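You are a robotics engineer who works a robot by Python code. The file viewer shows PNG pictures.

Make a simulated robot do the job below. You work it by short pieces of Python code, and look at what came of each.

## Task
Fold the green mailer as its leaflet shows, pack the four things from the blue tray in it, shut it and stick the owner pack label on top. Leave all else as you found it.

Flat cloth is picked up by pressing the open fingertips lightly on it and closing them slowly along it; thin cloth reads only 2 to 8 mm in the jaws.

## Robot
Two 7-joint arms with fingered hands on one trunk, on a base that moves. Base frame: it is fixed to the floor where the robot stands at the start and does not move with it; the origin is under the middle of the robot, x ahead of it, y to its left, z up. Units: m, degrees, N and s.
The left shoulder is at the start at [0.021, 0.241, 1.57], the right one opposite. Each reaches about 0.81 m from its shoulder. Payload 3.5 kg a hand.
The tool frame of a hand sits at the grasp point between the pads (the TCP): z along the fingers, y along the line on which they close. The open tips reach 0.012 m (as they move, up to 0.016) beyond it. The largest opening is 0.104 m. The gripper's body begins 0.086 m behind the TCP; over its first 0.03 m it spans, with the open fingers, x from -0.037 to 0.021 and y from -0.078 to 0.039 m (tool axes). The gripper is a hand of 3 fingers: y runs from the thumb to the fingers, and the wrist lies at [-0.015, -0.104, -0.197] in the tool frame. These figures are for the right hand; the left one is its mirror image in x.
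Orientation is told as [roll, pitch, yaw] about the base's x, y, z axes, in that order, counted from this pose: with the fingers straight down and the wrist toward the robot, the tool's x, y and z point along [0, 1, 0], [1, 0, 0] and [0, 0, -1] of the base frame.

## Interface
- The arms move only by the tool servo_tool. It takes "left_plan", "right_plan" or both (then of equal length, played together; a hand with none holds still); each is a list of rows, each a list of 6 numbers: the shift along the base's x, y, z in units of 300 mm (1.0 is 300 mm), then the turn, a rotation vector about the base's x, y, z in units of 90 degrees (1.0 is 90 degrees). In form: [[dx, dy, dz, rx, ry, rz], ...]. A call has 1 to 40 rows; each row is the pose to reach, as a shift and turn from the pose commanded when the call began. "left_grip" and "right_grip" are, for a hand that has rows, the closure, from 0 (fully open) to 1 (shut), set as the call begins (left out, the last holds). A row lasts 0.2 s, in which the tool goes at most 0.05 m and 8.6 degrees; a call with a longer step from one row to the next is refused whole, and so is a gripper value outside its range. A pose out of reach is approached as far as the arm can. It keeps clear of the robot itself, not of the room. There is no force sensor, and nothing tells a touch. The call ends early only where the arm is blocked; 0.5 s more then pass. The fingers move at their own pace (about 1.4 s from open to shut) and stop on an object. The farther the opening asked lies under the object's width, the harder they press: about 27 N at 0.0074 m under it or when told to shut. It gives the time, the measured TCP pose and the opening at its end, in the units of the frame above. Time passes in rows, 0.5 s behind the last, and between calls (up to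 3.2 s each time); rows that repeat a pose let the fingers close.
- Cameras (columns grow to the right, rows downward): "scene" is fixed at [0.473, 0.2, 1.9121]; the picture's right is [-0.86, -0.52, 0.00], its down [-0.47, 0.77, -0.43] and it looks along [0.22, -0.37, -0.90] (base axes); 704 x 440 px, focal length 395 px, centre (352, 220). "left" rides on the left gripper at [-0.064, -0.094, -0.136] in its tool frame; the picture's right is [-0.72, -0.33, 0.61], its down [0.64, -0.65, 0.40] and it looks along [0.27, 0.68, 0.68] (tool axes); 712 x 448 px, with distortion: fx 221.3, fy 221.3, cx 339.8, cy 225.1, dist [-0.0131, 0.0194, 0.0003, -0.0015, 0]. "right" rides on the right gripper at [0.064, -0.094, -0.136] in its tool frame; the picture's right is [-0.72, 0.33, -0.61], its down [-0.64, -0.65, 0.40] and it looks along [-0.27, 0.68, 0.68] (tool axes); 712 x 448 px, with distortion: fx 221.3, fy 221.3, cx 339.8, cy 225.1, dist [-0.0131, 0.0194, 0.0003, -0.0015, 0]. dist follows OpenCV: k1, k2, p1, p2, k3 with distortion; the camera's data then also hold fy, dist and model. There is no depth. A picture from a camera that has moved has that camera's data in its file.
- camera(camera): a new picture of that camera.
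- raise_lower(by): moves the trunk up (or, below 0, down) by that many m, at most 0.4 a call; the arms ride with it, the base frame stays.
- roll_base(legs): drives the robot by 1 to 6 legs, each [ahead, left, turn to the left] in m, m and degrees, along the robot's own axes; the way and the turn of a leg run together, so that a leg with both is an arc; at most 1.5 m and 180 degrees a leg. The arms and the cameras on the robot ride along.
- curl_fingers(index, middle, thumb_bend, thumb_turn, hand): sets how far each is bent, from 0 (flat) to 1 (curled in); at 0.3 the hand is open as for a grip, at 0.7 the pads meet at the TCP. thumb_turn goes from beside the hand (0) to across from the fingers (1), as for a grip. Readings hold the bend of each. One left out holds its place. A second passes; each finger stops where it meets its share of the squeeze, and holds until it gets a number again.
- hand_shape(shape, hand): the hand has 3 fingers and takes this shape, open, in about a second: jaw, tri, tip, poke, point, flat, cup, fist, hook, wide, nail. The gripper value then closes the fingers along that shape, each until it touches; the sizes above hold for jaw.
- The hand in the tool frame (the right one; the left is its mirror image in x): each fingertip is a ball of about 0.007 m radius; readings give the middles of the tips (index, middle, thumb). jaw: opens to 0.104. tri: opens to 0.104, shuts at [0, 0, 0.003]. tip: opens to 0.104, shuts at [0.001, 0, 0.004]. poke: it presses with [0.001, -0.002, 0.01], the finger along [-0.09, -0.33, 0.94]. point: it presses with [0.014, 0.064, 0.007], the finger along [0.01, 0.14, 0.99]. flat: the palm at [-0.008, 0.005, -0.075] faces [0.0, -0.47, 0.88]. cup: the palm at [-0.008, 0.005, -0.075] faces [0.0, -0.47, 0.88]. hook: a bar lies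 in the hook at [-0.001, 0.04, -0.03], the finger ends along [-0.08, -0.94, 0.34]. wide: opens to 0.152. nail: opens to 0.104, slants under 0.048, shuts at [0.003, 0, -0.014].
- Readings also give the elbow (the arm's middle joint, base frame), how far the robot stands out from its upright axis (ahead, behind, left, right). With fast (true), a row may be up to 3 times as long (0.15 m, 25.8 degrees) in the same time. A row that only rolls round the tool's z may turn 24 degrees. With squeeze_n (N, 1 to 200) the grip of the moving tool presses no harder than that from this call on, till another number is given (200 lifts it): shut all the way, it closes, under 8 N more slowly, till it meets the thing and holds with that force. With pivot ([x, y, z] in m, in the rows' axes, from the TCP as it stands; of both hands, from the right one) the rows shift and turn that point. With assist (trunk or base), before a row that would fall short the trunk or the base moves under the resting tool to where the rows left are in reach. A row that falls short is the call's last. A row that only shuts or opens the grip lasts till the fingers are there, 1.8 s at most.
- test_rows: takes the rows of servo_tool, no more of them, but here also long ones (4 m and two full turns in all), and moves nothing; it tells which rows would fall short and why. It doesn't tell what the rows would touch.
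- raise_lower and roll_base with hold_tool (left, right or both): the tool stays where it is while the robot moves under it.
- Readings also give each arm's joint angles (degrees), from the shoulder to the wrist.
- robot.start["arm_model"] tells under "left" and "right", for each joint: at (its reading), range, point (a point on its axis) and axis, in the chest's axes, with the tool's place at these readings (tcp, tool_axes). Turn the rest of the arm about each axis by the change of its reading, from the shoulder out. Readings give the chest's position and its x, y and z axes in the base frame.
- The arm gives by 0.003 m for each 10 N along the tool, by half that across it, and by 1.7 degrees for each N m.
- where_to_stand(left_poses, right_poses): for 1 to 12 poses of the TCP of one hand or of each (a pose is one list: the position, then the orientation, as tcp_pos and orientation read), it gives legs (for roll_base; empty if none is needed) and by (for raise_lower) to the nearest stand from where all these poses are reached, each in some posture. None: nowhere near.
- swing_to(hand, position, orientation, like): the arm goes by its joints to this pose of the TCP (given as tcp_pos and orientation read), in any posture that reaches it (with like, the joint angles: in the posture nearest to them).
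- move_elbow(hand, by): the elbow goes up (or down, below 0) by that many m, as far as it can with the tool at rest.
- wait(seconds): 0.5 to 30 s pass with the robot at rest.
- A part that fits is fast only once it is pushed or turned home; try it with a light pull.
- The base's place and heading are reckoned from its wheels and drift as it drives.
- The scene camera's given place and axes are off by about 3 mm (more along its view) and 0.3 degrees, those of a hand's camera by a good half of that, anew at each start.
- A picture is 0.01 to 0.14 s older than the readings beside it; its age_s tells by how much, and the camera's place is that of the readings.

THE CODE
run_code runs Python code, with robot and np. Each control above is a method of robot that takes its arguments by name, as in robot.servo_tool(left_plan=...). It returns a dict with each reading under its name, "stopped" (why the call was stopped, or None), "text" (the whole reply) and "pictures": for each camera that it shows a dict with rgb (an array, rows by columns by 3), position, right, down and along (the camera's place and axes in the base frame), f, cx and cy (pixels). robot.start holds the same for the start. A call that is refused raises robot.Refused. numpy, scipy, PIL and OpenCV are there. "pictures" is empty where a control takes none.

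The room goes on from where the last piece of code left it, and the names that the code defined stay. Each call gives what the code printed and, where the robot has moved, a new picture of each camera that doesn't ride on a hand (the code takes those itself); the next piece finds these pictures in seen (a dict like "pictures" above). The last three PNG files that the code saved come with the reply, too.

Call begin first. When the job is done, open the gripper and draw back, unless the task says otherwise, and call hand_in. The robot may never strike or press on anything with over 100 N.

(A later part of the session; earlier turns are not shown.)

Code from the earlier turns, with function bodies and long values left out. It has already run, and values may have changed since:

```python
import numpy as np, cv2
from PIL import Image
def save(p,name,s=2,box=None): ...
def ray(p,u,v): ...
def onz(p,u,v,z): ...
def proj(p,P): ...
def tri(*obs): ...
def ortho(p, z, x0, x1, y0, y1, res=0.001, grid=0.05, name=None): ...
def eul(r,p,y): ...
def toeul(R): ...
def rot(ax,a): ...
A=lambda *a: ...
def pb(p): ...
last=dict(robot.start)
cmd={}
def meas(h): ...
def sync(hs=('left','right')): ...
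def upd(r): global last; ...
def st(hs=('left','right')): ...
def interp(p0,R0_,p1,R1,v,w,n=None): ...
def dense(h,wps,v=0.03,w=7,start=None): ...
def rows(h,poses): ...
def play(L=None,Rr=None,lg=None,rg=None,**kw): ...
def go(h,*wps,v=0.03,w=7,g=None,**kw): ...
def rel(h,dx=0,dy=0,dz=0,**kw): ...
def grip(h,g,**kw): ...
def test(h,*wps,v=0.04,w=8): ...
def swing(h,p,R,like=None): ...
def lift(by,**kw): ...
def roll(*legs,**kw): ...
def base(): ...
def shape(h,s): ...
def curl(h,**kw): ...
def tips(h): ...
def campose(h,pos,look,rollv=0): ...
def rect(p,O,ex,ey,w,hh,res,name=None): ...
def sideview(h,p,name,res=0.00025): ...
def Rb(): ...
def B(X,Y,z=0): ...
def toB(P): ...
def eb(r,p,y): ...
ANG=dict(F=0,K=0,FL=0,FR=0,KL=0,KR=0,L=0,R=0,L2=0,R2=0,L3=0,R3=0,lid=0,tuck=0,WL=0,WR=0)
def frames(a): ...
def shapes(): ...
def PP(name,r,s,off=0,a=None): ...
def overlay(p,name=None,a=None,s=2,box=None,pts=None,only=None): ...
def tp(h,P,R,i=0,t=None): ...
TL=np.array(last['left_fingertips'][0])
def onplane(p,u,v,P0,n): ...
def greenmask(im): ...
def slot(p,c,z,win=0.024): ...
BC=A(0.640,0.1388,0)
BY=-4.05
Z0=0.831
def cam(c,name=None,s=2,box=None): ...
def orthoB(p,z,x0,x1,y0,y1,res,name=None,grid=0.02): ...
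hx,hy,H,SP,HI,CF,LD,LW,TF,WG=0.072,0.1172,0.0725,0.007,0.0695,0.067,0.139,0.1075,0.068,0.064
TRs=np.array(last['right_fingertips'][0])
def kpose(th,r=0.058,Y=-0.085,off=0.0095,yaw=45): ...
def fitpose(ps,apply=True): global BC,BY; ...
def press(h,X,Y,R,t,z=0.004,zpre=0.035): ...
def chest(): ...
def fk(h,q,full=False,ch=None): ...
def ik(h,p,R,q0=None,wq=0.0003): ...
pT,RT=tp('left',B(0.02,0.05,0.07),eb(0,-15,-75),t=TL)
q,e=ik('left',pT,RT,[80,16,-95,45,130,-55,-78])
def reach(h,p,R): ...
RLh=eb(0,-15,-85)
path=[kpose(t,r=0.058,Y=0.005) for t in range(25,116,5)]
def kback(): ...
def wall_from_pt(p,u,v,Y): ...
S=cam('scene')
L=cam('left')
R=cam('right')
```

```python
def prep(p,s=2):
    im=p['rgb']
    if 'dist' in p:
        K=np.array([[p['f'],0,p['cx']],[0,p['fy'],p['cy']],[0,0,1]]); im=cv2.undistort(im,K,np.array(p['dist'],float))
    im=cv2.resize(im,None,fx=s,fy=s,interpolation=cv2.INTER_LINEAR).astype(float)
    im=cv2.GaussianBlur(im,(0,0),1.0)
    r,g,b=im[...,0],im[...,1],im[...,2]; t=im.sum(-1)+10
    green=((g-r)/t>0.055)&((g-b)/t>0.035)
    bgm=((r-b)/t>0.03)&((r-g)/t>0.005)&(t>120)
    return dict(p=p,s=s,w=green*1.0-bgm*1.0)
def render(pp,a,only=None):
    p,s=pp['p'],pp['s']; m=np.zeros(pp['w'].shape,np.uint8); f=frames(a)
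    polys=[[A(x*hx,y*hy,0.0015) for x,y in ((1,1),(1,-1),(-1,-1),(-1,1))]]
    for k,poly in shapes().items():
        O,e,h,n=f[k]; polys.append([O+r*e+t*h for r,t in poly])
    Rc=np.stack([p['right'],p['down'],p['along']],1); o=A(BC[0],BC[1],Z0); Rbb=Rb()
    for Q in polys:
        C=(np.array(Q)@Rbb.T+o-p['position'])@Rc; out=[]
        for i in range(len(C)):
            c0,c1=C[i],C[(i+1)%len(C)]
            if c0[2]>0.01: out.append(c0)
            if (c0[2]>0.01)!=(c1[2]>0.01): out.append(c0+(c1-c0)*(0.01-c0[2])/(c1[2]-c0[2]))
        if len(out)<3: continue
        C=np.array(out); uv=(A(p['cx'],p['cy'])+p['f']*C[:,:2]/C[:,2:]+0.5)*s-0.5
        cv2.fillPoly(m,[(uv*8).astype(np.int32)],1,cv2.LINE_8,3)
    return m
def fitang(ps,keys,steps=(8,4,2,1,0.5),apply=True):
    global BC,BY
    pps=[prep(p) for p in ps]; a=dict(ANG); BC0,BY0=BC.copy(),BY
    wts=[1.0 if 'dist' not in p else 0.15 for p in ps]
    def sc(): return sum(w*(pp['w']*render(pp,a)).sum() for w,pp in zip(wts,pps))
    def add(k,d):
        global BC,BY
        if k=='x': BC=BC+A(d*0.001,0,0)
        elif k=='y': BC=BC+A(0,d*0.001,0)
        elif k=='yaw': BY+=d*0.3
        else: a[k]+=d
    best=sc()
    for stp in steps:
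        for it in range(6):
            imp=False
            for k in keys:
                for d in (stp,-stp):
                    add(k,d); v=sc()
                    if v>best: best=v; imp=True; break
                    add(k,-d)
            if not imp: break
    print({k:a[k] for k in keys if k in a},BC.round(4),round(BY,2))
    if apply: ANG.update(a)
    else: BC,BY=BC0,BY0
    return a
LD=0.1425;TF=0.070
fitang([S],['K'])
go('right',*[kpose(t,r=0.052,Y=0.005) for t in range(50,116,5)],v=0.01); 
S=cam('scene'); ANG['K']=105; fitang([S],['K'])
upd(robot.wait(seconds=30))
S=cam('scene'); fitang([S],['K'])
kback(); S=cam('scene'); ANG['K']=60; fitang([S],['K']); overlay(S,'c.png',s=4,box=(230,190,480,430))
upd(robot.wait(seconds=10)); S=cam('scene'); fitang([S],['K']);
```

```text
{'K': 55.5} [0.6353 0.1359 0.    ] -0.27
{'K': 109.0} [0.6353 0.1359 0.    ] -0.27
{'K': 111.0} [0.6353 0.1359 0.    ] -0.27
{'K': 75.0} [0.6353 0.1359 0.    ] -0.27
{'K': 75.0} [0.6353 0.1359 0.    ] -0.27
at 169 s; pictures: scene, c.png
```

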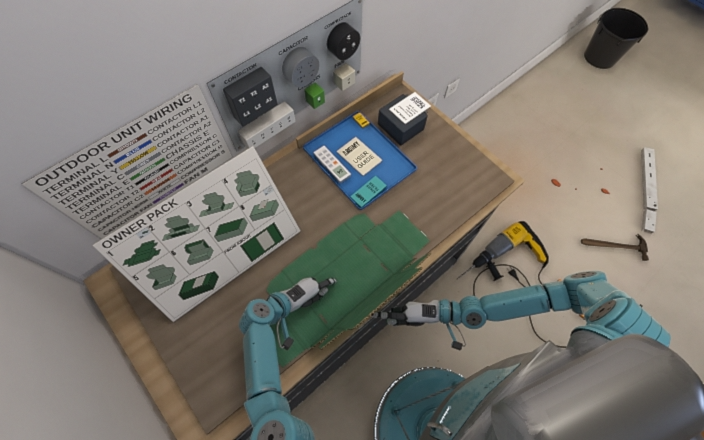

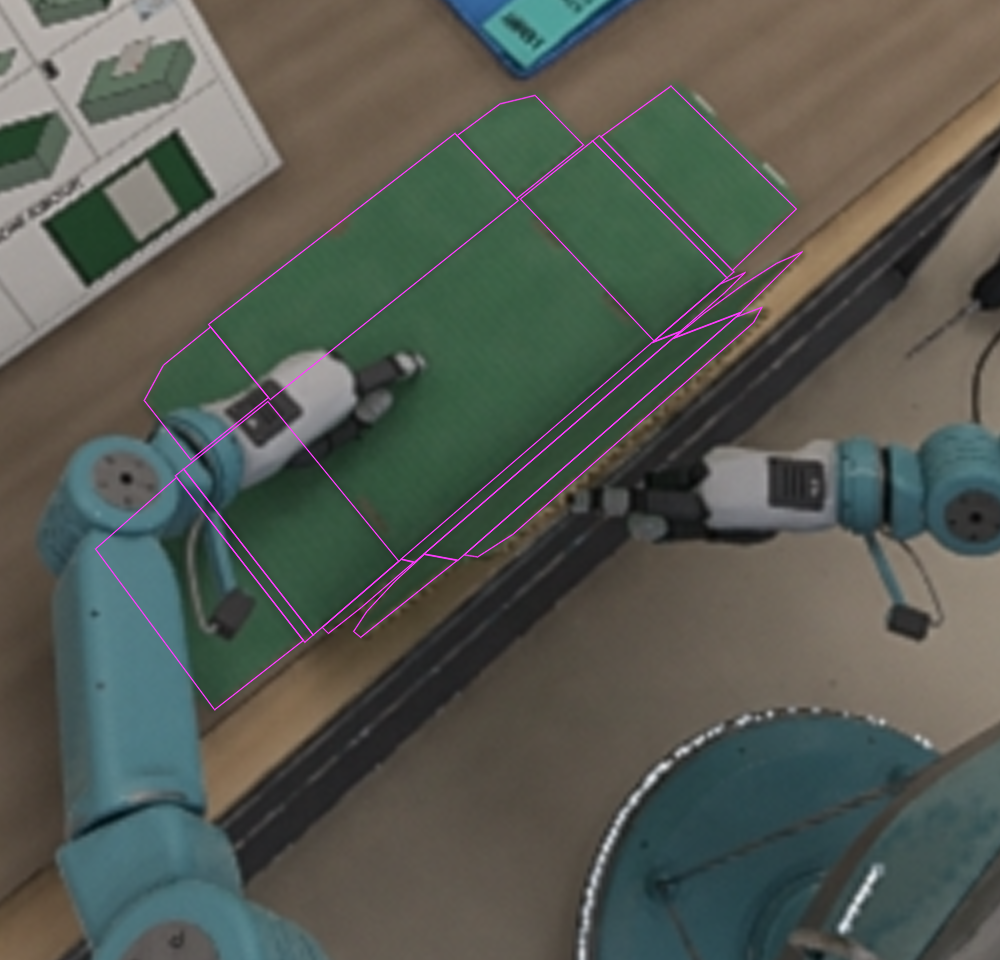

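```python
def wait(s):
    while s>0: upd(robot.wait(seconds=max(0.5,min(30,s)))); s-=30
go('right',*[kpose(t,r=0.052,Y=0.005) for t in list(range(60,121,5))+[122]],v=0.01); 
S=cam('scene'); ANG['K']=115; fitang([S],['K']); L=cam('left','a.png'); st()
wait(60)
S=cam('scene'); fitang([S],['K'])
go('right',*[kpose(t,r=0.052,Y=0.005,off=0.014) for t in range(115,59,-5)],v=0.01); curl('right',index=0.05)
S=cam('scene'); R=cam('right'); ANG['K']=88; fitang([S,R],['K']); overlay(S,'c.png',s=4,box=(230,190,480,430)); overlay(R,'b.png')
```

```text
{'K': 116.5} [0.6353 0.1359 0.    ] -0.27
left pos [0.6666 0.2192 0.8217] rpy [ -0.2 -15.7 -85.6] err mm [ 1.2 -1.4  2.4] deg 0.7 w 0.0004 J [69.0, 20.8, -81.7, 45.5, 129.8, -54.8, -88.1] elb [0.43 0.46 1.08]
right pos [0.5371 0.0839 0.8266] rpy [ -0.  -26.7  45.4] err mm [-1.1  1.5  0.7] deg 0.8 w 0.0465 J [1.7, 14.5, -20.0, 113.1, 39.5, -44.1, -30.0] elb [ 0.16 -0.17  0.92]
{'K': 120.5} [0.6353 0.1359 0.    ] -0.27
{'K': 97.5} [0.6353 0.1359 0.    ] -0.27
at 237 s; pictures: scene, a.png, c.png, b.png
```

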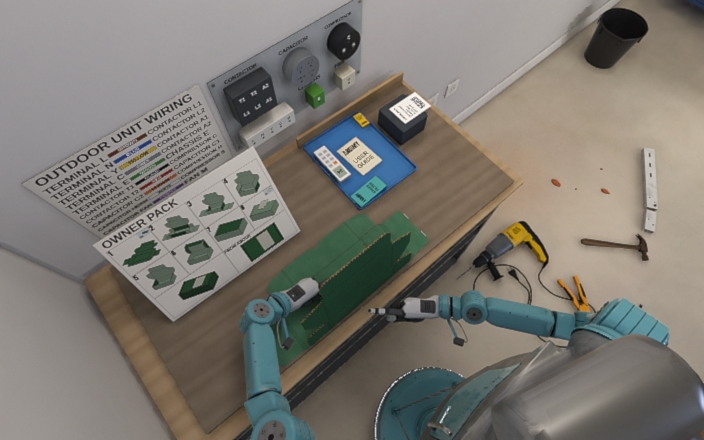

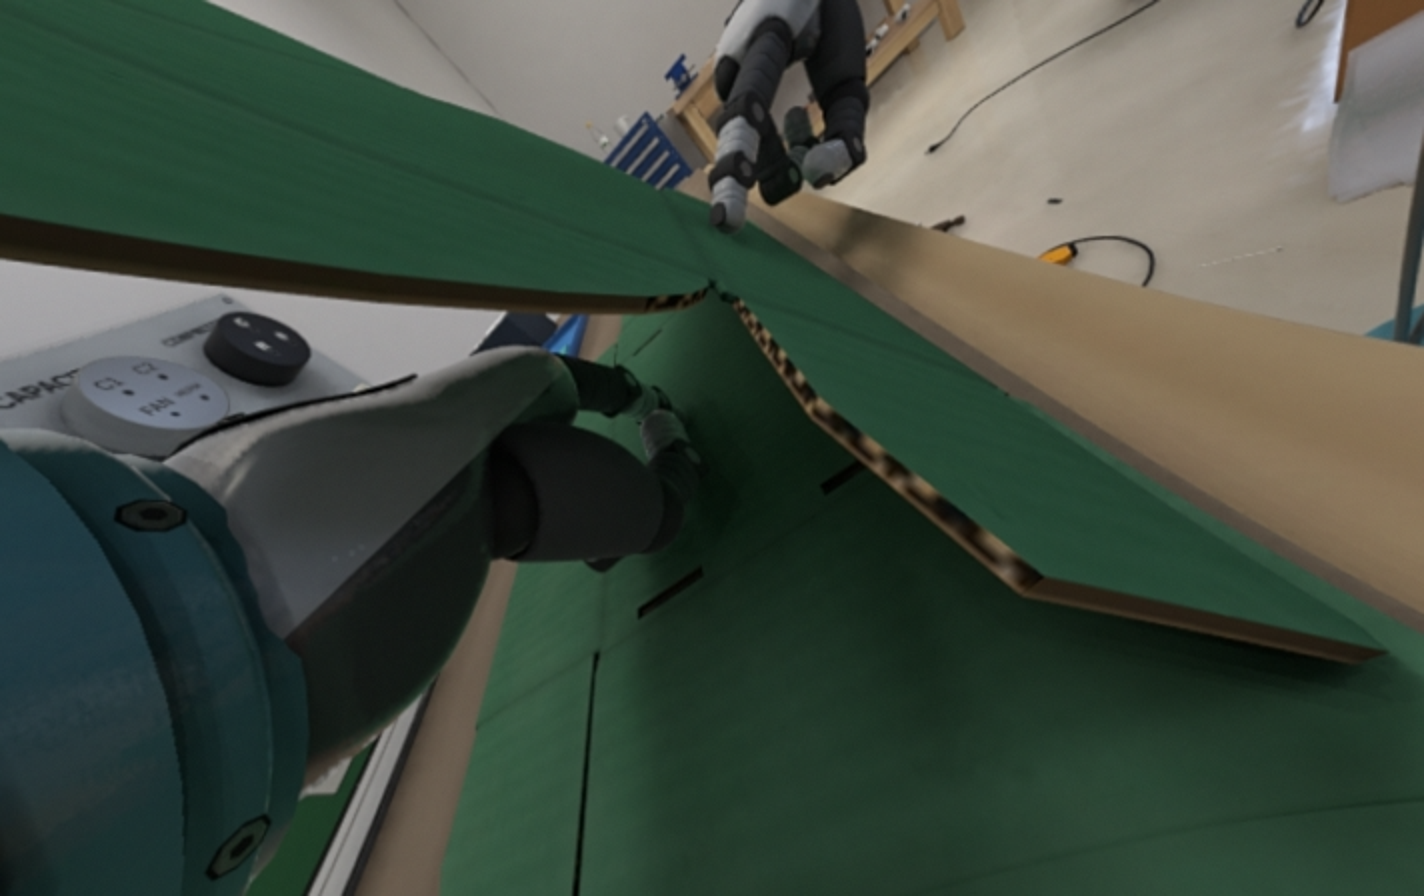

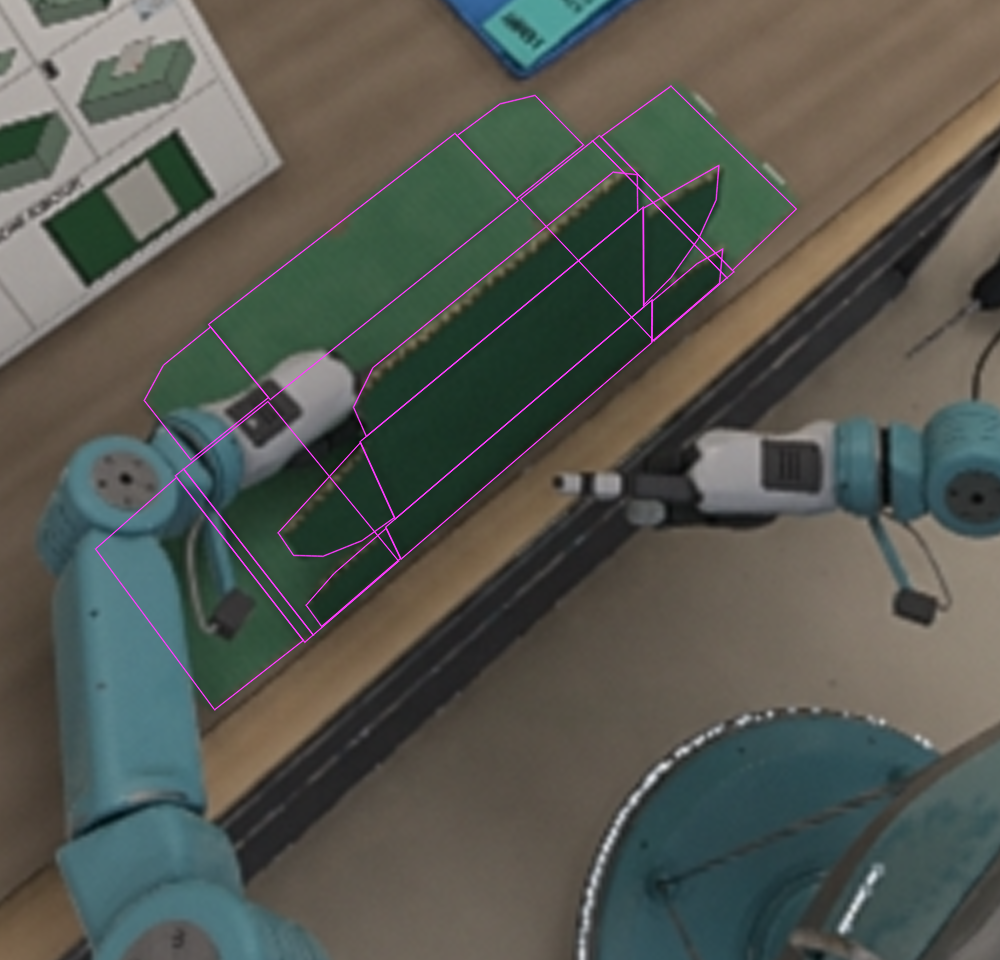

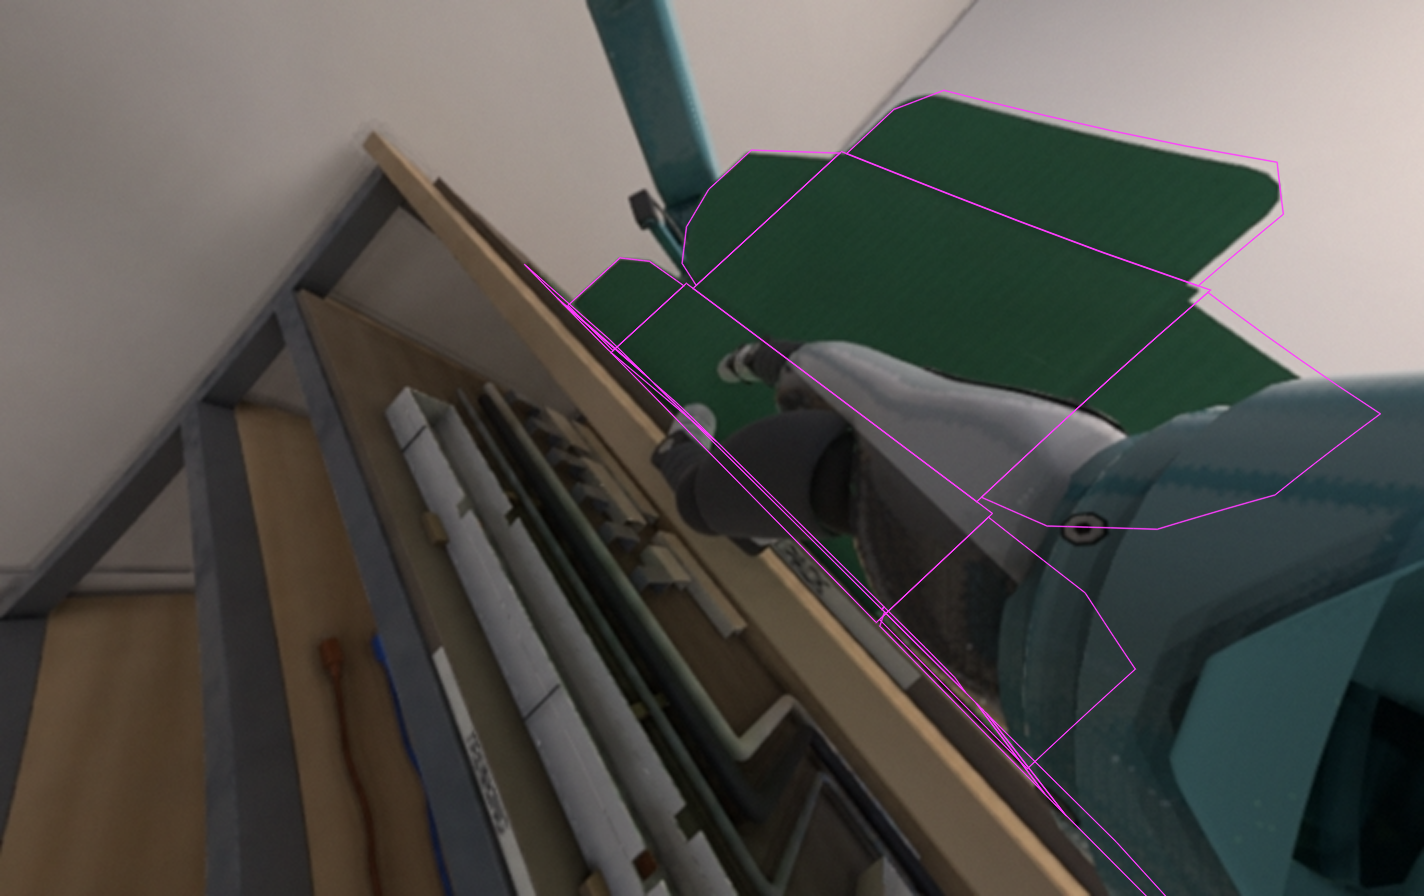

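```python
go('right',tp('right',B(-0.13,-0.22,0.06),eb(0,-35,45),t=TRs),tp('right',B(-0.03,-0.28,0.16),eb(0,-10,45),t=TRs),v=0.03)
go('left',tp('left',B(0.025,0.025,0.03),RLh,t=TL),tp('left',B(0.02,0.10,0.05),RLh,t=TL),v=0.02)
roll([0.08,0,0],hold_tool='both'); base()
shape('right','hook'); print(last['right_fingertips'],last['right_bend']); st()
S=cam('scene'); R=cam('right'); L=cam('left'); fitpose([L,S]); fitang([S,R,L],['K']); overlay(R,'b.png'); overlay(L,'a.png');
```

```text
robot (bench) [0.181 0.139] -0.4 chest [0.225 0.143 1.218] [[0.944, -0.3082, -0.1179], [0.3104, 0.9506, 0.0], [0.112, -0.0365, 0.993]] [-0.312, 0.442]
[[0.0085, 0.0338, -0.0166], [-0.0109, 0.0381, -0.0105], [0.0481, 0.0498, -0.0431]] [0.58, 0.52, 0.78, 0.13]
left pos [0.6644 0.2925 0.8672] rpy [ -0.2 -14.9 -85.9] err mm [ 0.1 -0.2  0.1] deg 0.0 w 0.0961 J [70.9, 48.6, -86.5, 85.1, 127.2, -46.3, -76.5] elb [0.45 0.59 1.12]
right pos [ 0.5511 -0.2113  0.9564] rpy [ 0.1 -9.9 44.5] err mm [0.1 0.1 0. ] deg 0.2 w 0.0403 J [50.1, 102.3, -67.7, 124.5, -60.2, 24.4, 133.3] elb [ 0.23 -0.4   1.25]
too few
{'K': 97.5} [0.6353 0.1359 0.    ] -0.27
at 246 s; pictures: scene, b.png, a.png
```

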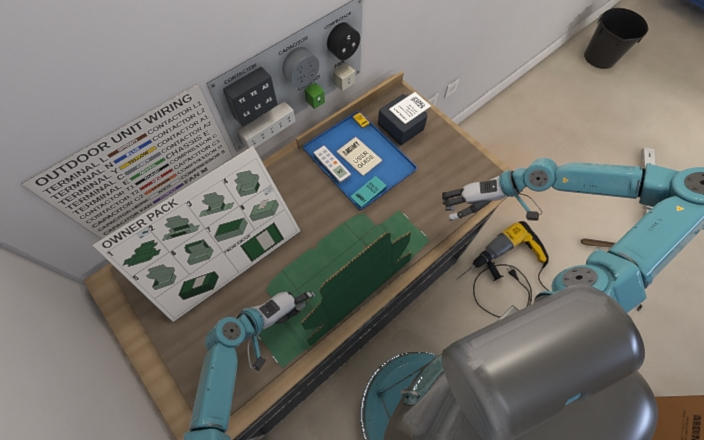

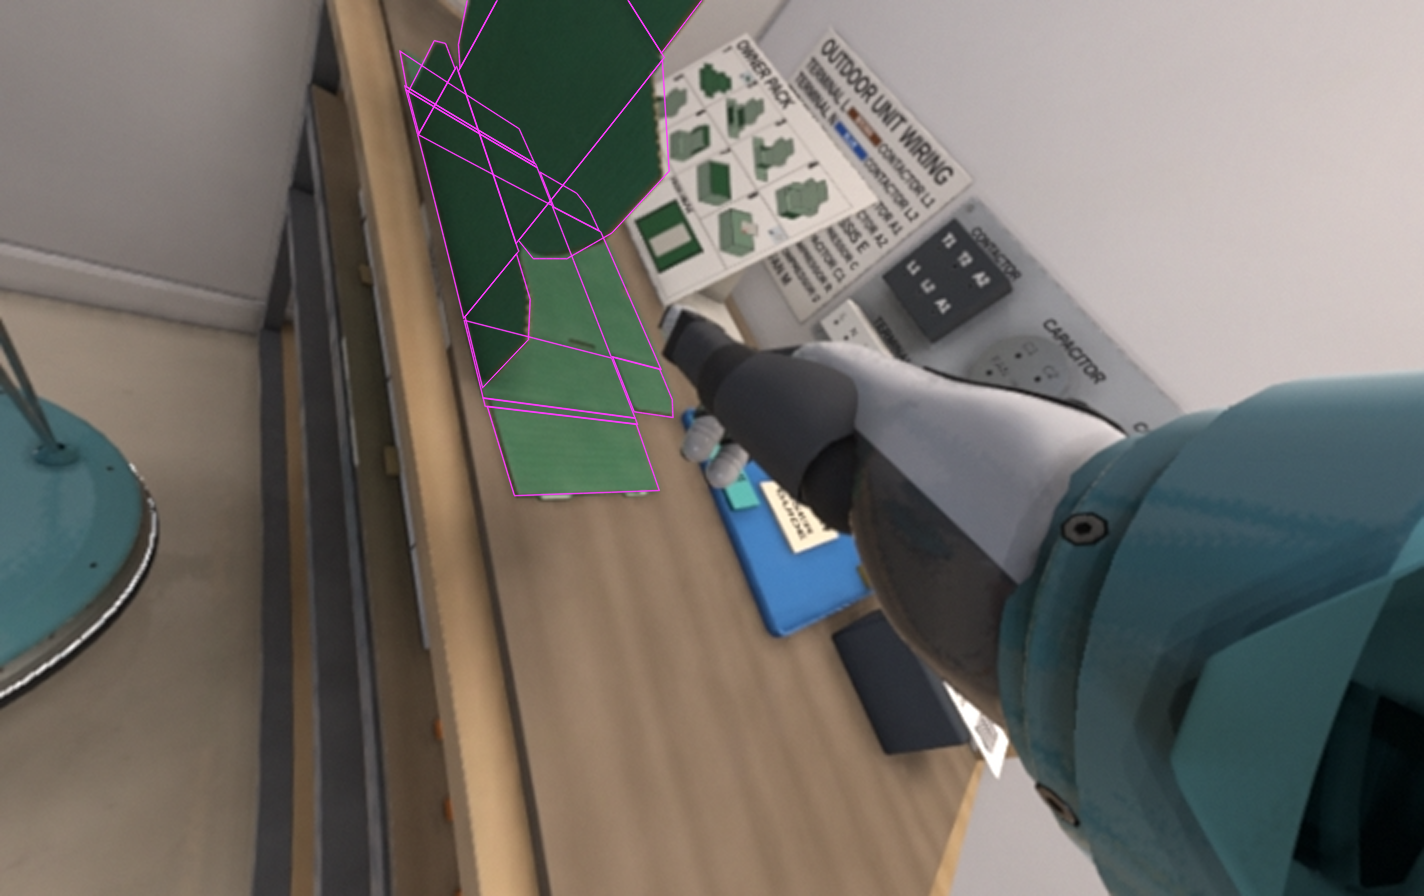

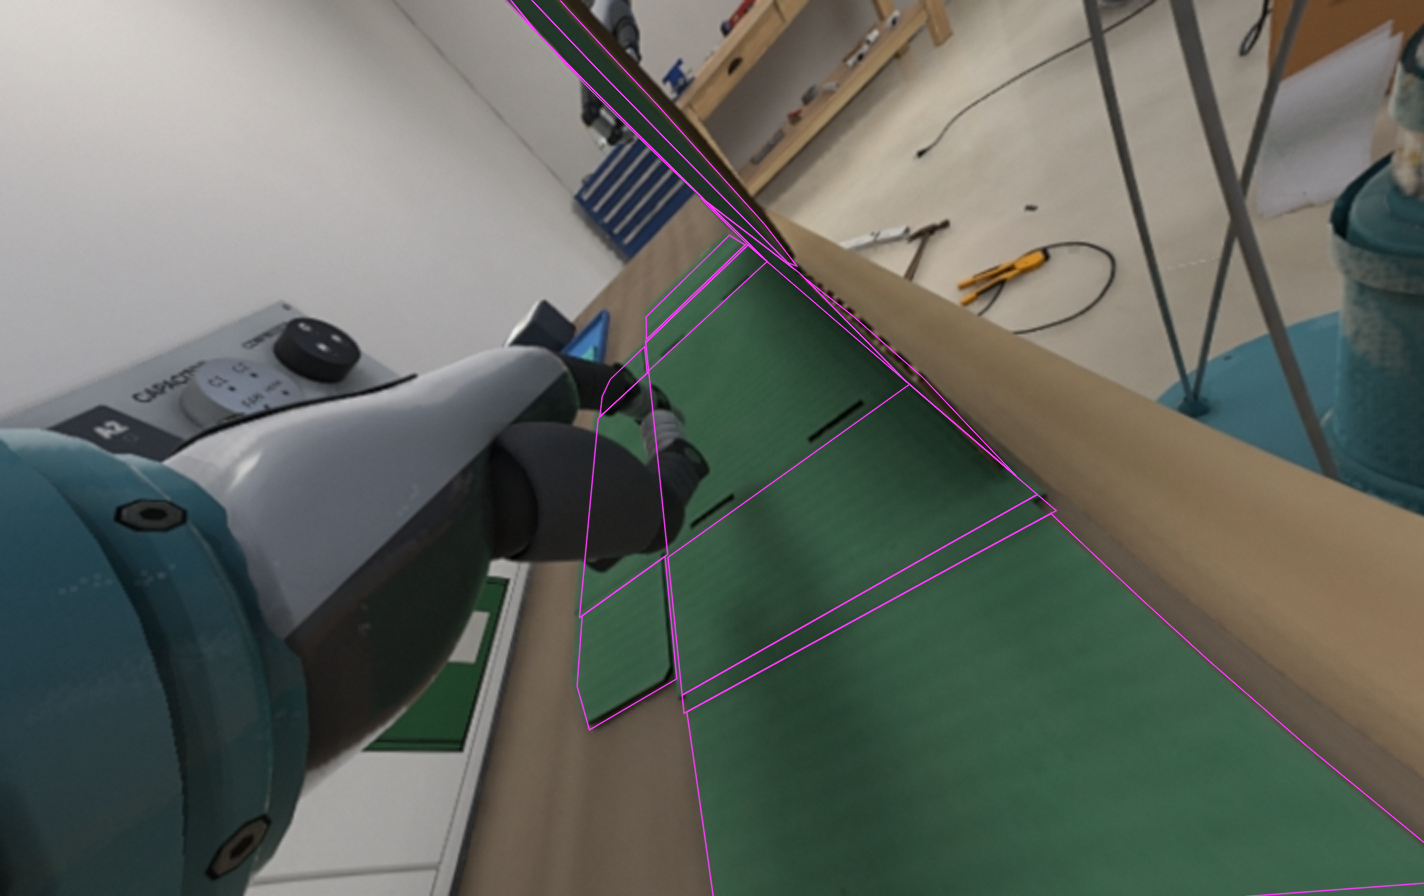

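```python
from matplotlib.path import Path as _P
```

```text
Traceback (most recent call last):
  File "code37", line 2, in <module>
    from matplotlib.path import Path as _P
ModuleNotFoundError: No module named 'matplotlib'
at 246 s; pictures: none, as the robot has not moved
```

```python
def spheres(h,p,R,q=None):
    m=A(1 if h=='right' else -1,1,1)
    S_=[('cam',A(0.066,-0.098,-0.141),0.02),('brk',A(0.035,-0.09,-0.155),0.012),('wrist',A(-0.015,-0.104,-0.197),0.052),('cuff',A(-0.015,-0.07,-0.153),0.037),('palm',A(-0.008,-0.04,-0.125),0.03),('palm2',A(-0.005,-0.01,-0.102),0.026),('knuck',A(-0.002,0.018,-0.088),0.022)]
    out=[(n,p+R@(c*m),r) for n,c,r in S_]
    if q is not None:
        pts=fk(h,q,True)[2]
        out+=[('fore',pts[5]+(pts[3]-pts[5])*s,0.05) for s in (0.2,0.4,0.6,0.8,1.0)]
    return out
def pdist(P,fr,poly):
    O,e,h,n=fr; d=P-O; x,y,z=d@e,d@h,d@n
    dd=-cv2.pointPolygonTest((np.array(poly)*1000).astype(np.float32),(float(x*1000),float(y*1000)),True)/1000
    return np.hypot(max(dd,0),z)
def clear(h,poses,a=None,arm=True,show=3):
    res={}; q=None; sh=shapes(); mr=0; qs=[]
    for i,(p,R) in enumerate(poses):
        ai={**ANG,**((a[i] if isinstance(a,list) else a) or {})}; f=frames(ai)
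        if arm:
            q,e=ik(h,p,R,q); qs.append(q)
            if e>0.01: print('  ik fail',i,round(e,3),q.round(0))
        mr=max(mr,reach(h,p,R))
        for n,c,r in spheres(h,p,R,q):
            cb=toB(c)
            for k in sh:
                d=pdist(cb,f[k],sh[k])-r
                if d<res.get((n,k),(9,))[0]: res[(n,k)]=(d,i)
            if c[0]>0.52-r and cb[2]-r<res.get((n,'mat'),(9,))[0]: res[(n,'mat')]=(cb[2]-r,i)
            if 0.13-r<c[1]<0.57+r:
                d=(c-A(0.848,0,0.833))@A(-0.867,0,0.498)-r
                if d<res.get((n,'leaflet'),(9,))[0]: res[(n,'leaflet')]=(d,i)
    print(h,'reach',mr,[(k,round(float(v[0]),3),v[1]) for k,v in sorted(res.items(),key=lambda kv:kv[1][0])[:show]], qs[-1].round(0) if qs else '')
pT,RT=A(0.62,-0.20,0.98),eb(0,0,40)
q,e=ik('right',pT,RT,[50,60,-55,100,70,-55,0]); print(q.round(1),e)
q0=np.array(last['right_joint angles'])
js=[fk('right',q0+(q-q0)*s) for s in np.linspace(0,1,9)]
for P,Rt in js: print(toB(P).round(3),toeul(Rt).round(0))
clear('right',js,arm=False)
```

```text
[ 51.6  83.4 -49.2 115.9  91.  -51.9 -11.7] 0.00012046001677294243
[-0.082 -0.346  0.125] [  0. -10.  44.]
[-0.032 -0.327  0.164] [ -4. -23.  44.]
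[ 0.013 -0.331  0.198] [ -9. -32.  40.]
[ 0.048 -0.351  0.217] [-12. -36.  33.]
[ 0.067 -0.375  0.217] [-14. -34.  26.]
[ 0.069 -0.391  0.2  ] [-14. -27.  22.]
[ 0.054 -0.391  0.176] [-12. -17.  21.]
[ 0.025 -0.371  0.155] [-8. -7. 27.]
[-0.014 -0.336  0.149] [-0.  0. 40.]
right reach 0.357 [(('knuck', 'WR'), 0.147, 8), (('palm2', 'WR'), 0.162, 8), (('cam', 'WR'), 0.183, 6)]
at 246 s; pictures: none, as the robot has not moved
```

```python
swing('right',pT,RT,like=[float(x) for x in q]); st('right')
curl('right',index=0.0); print(last['right_fingertips'],last['right_bend'])
TM=np.array(last['right_fingertips'][1])
Rh=eb(0,0,28)
app=[tp('right',B(0.13,-0.22,0.10),eb(0,0,35),t=TM),tp('right',B(0.165,-0.08,0.06),Rh,t=TM),tp('right',B(0.160,-0.08,0.02),Rh,t=TM)]
clear('right',dense('right',app,0.03)); print(test('right',*app))
RLh=eb(0,-15,-85)
clear('left',[tp('left',B(0.04,-0.005,0.003),RLh,t=TL)])
```

```text
right pos [ 0.6199 -0.1996  0.9812] rpy [-0.   0.1 39.6] err mm [0. 0. 0.] deg 0.0 w 0.0403 J [49.9, 82.9, -47.5, 115.7, 90.4, -52.3, -11.4] elb [ 0.3  -0.4   1.19]
[[0.0084, 0.0642, -0.0121], [-0.011, 0.0372, -0.0114], [0.05, 0.0476, -0.0421]] [0.3, 0.53, 0.77, 0.13]
right reach 0.472 [(('fore', 'WR'), 0.001, 13), (('cam', 'WR'), 0.021, 8), (('cam', 'lid'), 0.028, 9)] [ 57.  25. -63.  83.  39. -58.  25.]
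every row is in reach
right fingertips at the last pose, as now bent (base frame): [[0.798, -0.166, 0.851], [0.774, -0.191, 0.849], [0.774, -0.129, 0.88]]
left reach 0.5 [(('cam', 'WL'), 0.017, 0), (('cam', 'KL'), 0.031, 0), (('fore', 'WL'), 0.041, 0)] [ 68.  31. -89.  73. 123. -38. -73.]
at 252 s; pictures: scene
```

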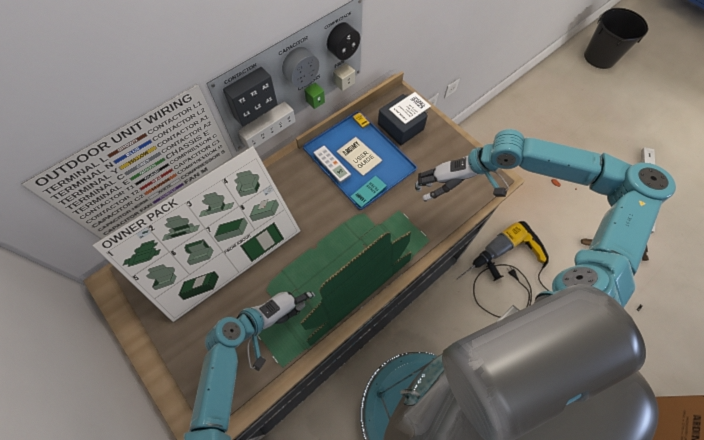

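```python
curl('right',index=0.0); print(last['right_fingertips'],last['right_bend'])
TM=np.array(last['right_fingertips'][1])
Rh=eb(0,3,38)
app=[tp('right',B(0.13,-0.22,0.10),eb(0,3,40),t=TM),tp('right',B(0.165,-0.092,0.06),Rh,t=TM),tp('right',B(0.160,-0.092,0.02),Rh,t=TM)]
clear('right',dense('right',app,0.03))
press('left',0.04,0.0,RLh,TL,0.003)
go('right',*app,v=0.025); st('right'); print(toB(tips('right')).round(4),tips('right').round(3))
R=cam('right'); L=cam('left'); overlay(R,'b.png'); overlay(L,'a.png');
```

```text
[[0.0114, 0.0895, -0.019], [-0.011, 0.0372, -0.0114], [0.05, 0.0476, -0.0421]] [0.08, 0.53, 0.77, 0.21]
right reach 0.486 [(('fore', 'WR'), 0.03, 12), (('cam', 'WR'), 0.033, 8), (('cam', 'lid'), 0.042, 9)] [ 60.  27. -63.  79.  53. -56.   7.]
left pos [0.6838 0.1953 0.8227] rpy [ -0.2 -15.2 -85.4] err mm [-0.1 -0.1  2.4] deg 0.3 w 0.0961 J [67.6, 31.5, -87.1, 73.4, 122.2, -40.1, -72.9] elb [0.48 0.51 1.08]
[[ 0.0396 -0.0017  0.0095]
 [ 0.0565  0.0829  0.0461]
 [ 0.0312  0.0358  0.0253]]
right pos [0.7582 0.029  0.8402] rpy [ 0.   3.  37.9] err mm [-0.1  0.3 -1.4] deg 0.2 w 0.0486 J [59.4, 26.8, -62.5, 78.2, 53.0, -56.8, 5.8] elb [ 0.48 -0.21  1.06]
[[ 0.192  -0.0366  0.0297]
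 [ 0.1599 -0.0916  0.0186]
 [ 0.1316 -0.0363  0.0488]] [[0.827 0.098 0.861]
 [0.795 0.043 0.85 ]
 [0.767 0.099 0.88 ]]
at 259 s; pictures: scene, b.png, a.png
```

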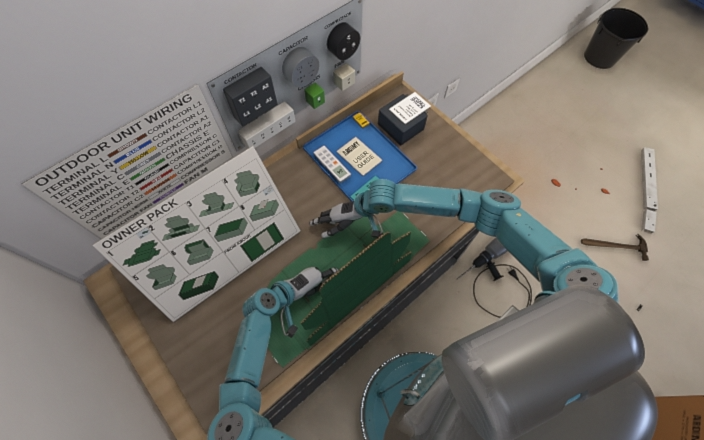

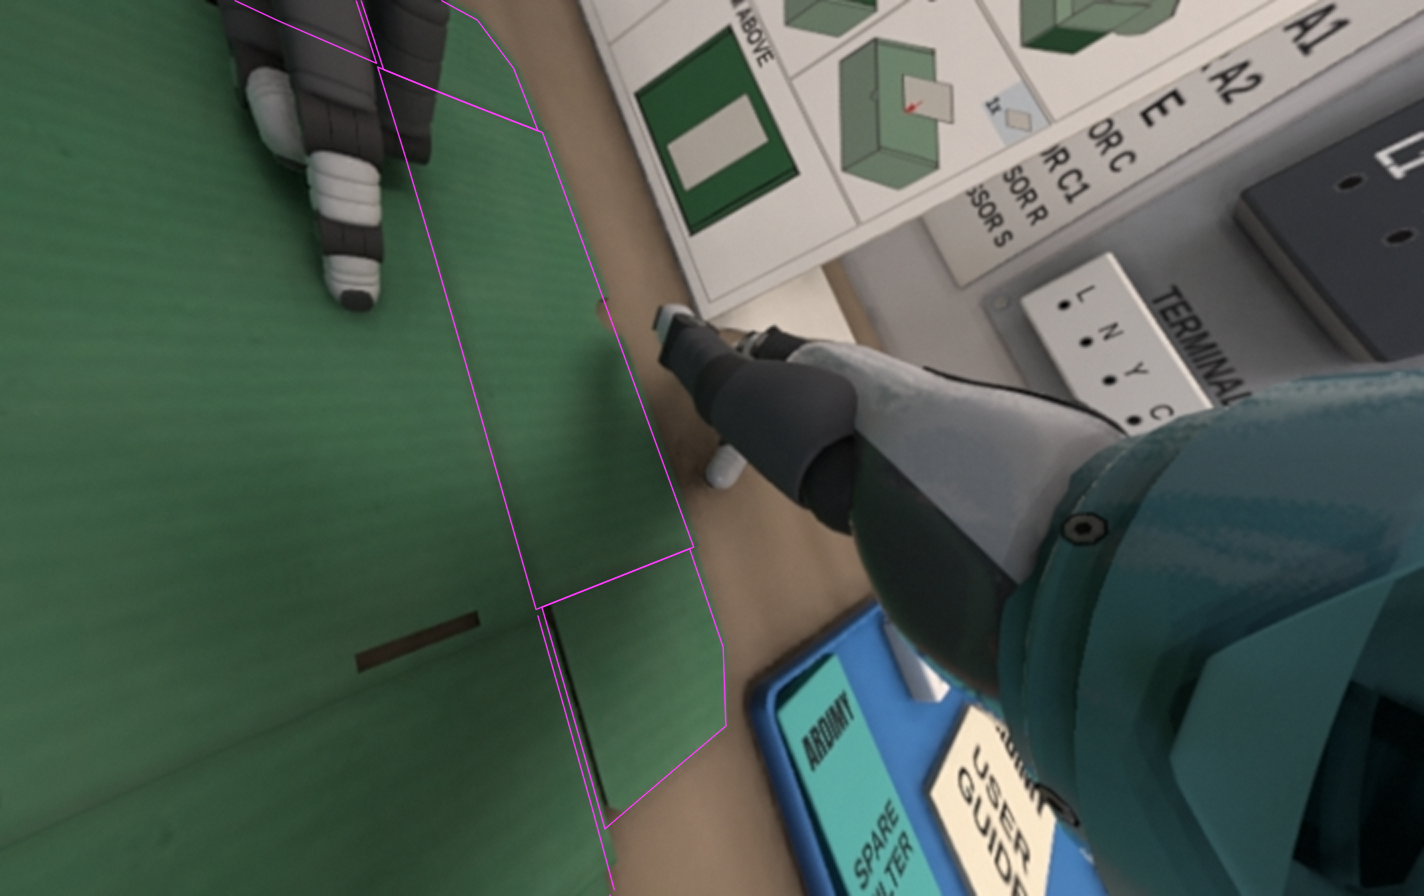

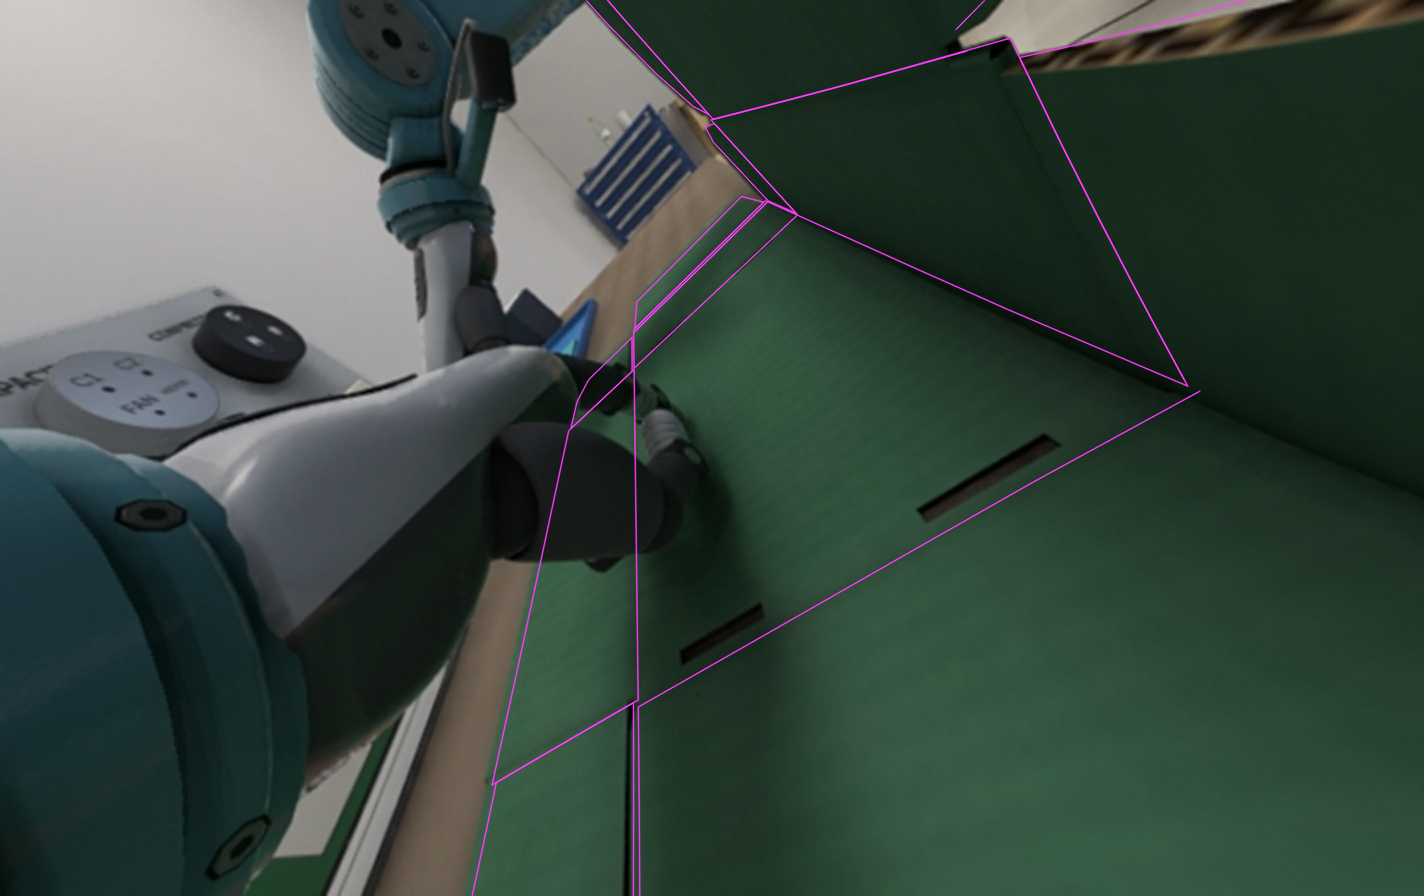

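```python
def rep(h,i=0): 
    p,R=meas(h); print(h,'err',(Rb().T@(p-cmd[h][0])*1000).round(1),'tip',toB(tips(h)[i]).round(4),last[h+'_fingertips'][i],last[h+'_bend'])
for z in (0.012,0.009,0.007,0.0055):
    go('right',tp('right',B(0.160,-0.092,z),Rh,t=TM)); rep('right',1)
for X in (0.152,0.148,0.144):
    go('right',tp('right',B(X,-0.092,0.0055),Rh,t=TM),v=0.002); rep('right',1)
R=cam('right'); overlay(R,'b.png',s=4,box=(200,120,440,400)); rep('left')
```

```text
right err [ 1.4 -1.  -2. ] tip [ 0.1614 -0.0929  0.01  ] [-0.011, 0.0372, -0.0114] [0.0, 0.53, 0.77, 0.21]
right err [ 0.2 -0.4 -1. ] tip [ 0.1601 -0.0923  0.008 ] [-0.011, 0.0372, -0.0114] [0.0, 0.53, 0.77, 0.21]
right err [ 1.2 -1.4  1.9] tip [ 0.1606 -0.0943  0.0093] [-0.0114, 0.0361, -0.0116] [0.0, 0.54, 0.77, 0.21]
right err [ 1.2 -1.5  2.9] tip [ 0.1604 -0.0939  0.0096] [-0.011, 0.0364, -0.0122] [0.0, 0.54, 0.77, 0.21]
right err [ 3.3 -0.4  1.7] tip [ 0.1558 -0.0913  0.0069] [-0.0105, 0.0384, -0.0108] [0.0, 0.52, 0.77, 0.21]
right err [0.7 0.6 2.3] tip [ 0.1492 -0.0903  0.0076] [-0.0105, 0.0384, -0.0108] [0.0, 0.52, 0.77, 0.21]
right err [ 3.2 -0.9  2.5] tip [ 0.1477 -0.0919  0.0081] [-0.0106, 0.0384, -0.011] [0.0, 0.51, 0.77, 0.21]
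left err [-0.  -0.6  1.7] tip [ 0.0395 -0.0029  0.0079] [-0.014, 0.0634, 0.0001] [0.29, 1.0, 0.99, 0.87]
at 264 s; pictures: scene, b.png
```

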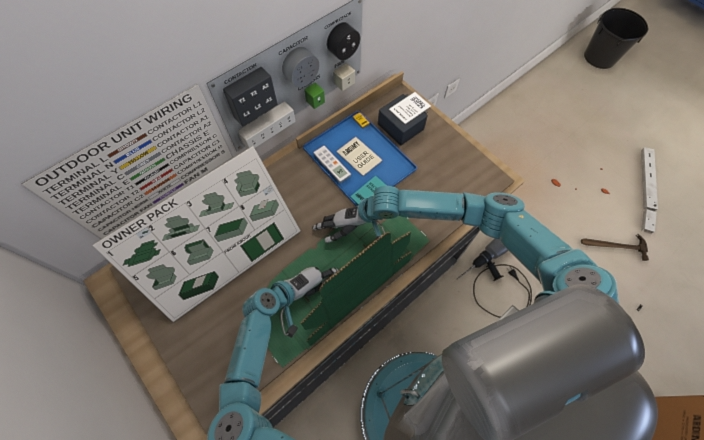

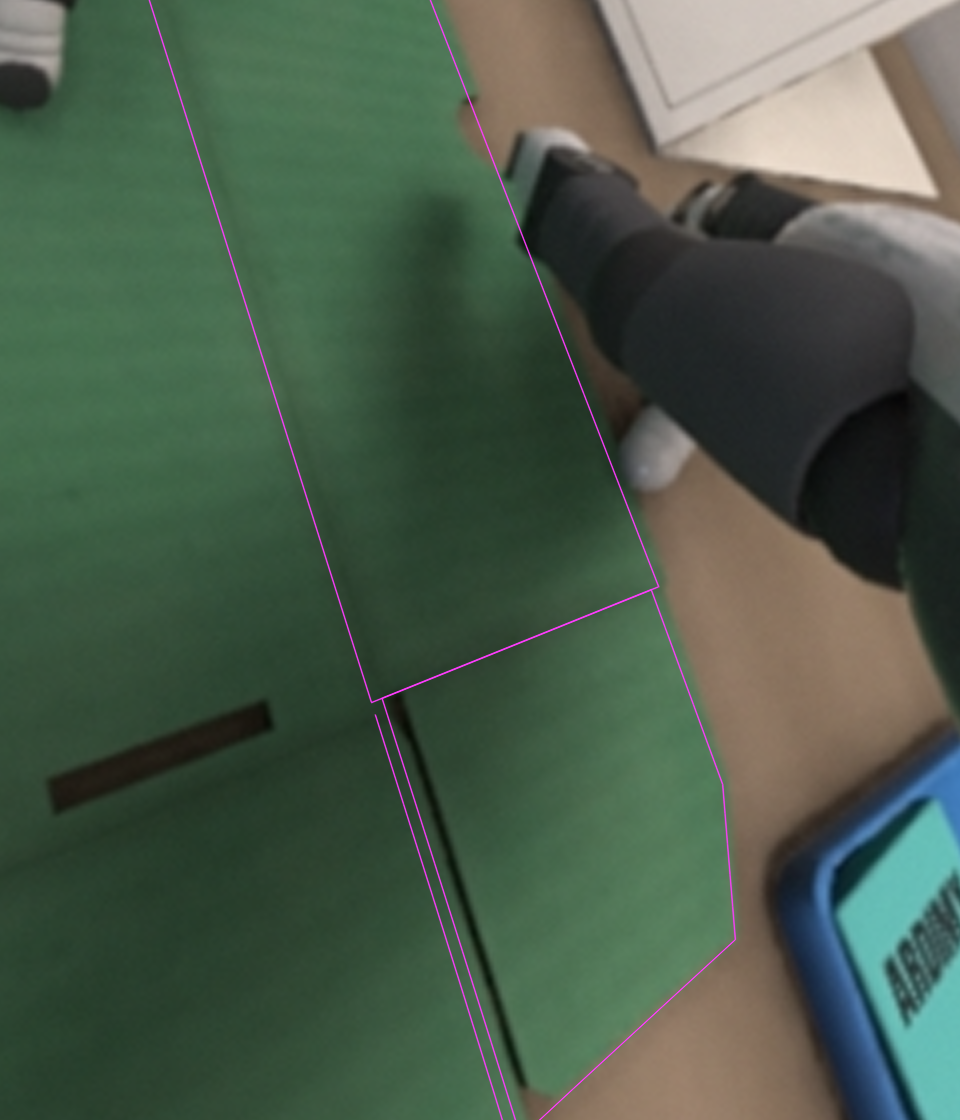

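```python
ims=[]
for X in (0.141,0.138):
    go('right',tp('right',B(X,-0.092,0.0055),Rh,t=TM),v=0.002); rep('right',1)
    R=cam('right'); ims.append(overlay(R,None,s=3,box=(200,120,440,400)))
Image.fromarray(np.hstack(ims)).save('b.png'); rep('left')
```

```text
right err [ 3.4 -1.3  2.3] tip [ 0.1458 -0.0914  0.0075] [-0.0103, 0.0397, -0.0107] [0.0, 0.5, 0.77, 0.21]
right err [ 4.3 -1.1  3.9] tip [ 0.1438 -0.0912  0.009 ] [-0.0103, 0.0397, -0.0107] [0.0, 0.5, 0.77, 0.21]
left err [-1.3 -0.9  2. ] tip [ 0.0378 -0.0016  0.0082] [-0.014, 0.0619, -0.0004] [0.29, 1.0, 0.99, 0.87]
at 266 s; pictures: scene, b.png
```

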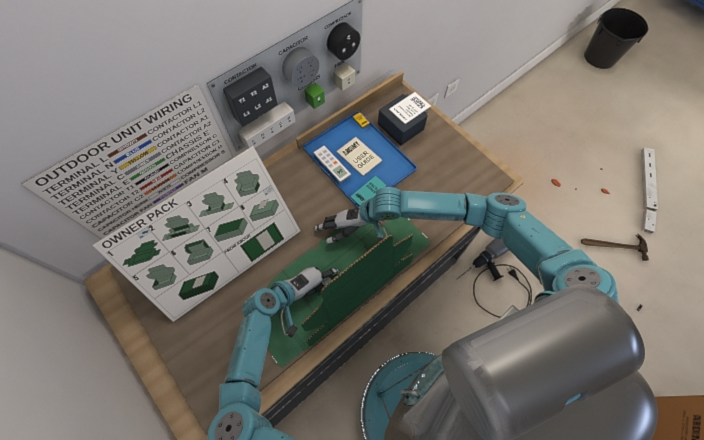

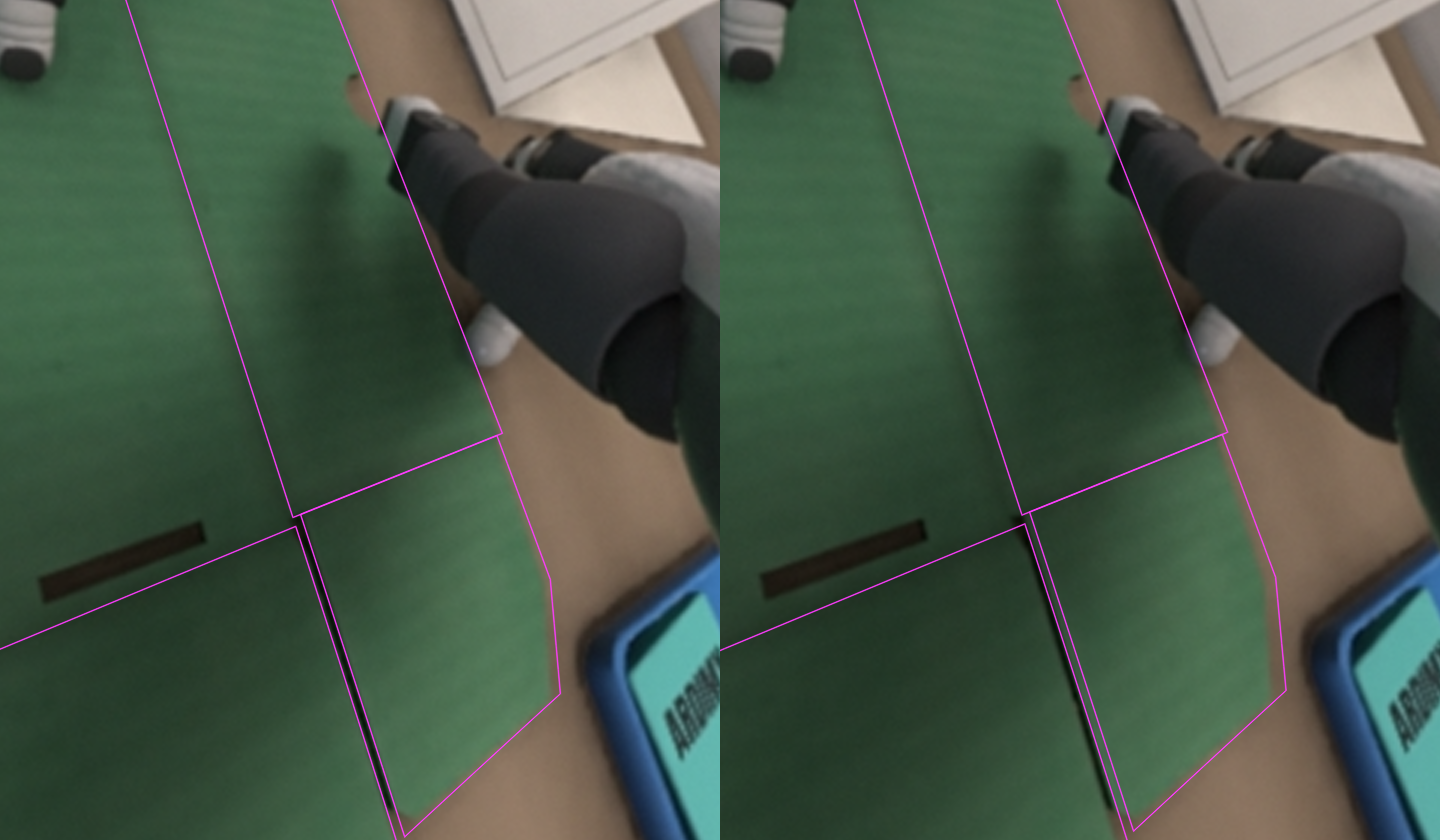

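```python
ims=[]
for X,z in ((0.138,0.012),(0.137,0.02)):
    go('right',tp('right',B(X,-0.092,z),Rh,t=TM),v=0.002); rep('right',1)
    R=cam('right'); ims.append(overlay(R,None,s=3,box=(200,120,440,400)))
Image.fromarray(np.hstack(ims)).save('b.png'); rep('left')
```

```text
right err [ 0.8 -1.3  0.2] tip [ 0.1397 -0.0924  0.011 ] [-0.0108, 0.0386, -0.0102] [0.0, 0.5, 0.77, 0.21]
right err [ 0.6 -2.1 -1.7] tip [ 0.1379 -0.0936  0.0171] [-0.0109, 0.0378, -0.0103] [0.0, 0.51, 0.77, 0.21]
left err [-1.3 -0.9  1.7] tip [ 0.0377 -0.0031  0.0079] [-0.0141, 0.0633, 0.0] [0.28, 1.0, 0.99, 0.87]
at 269 s; pictures: scene, b.png
```

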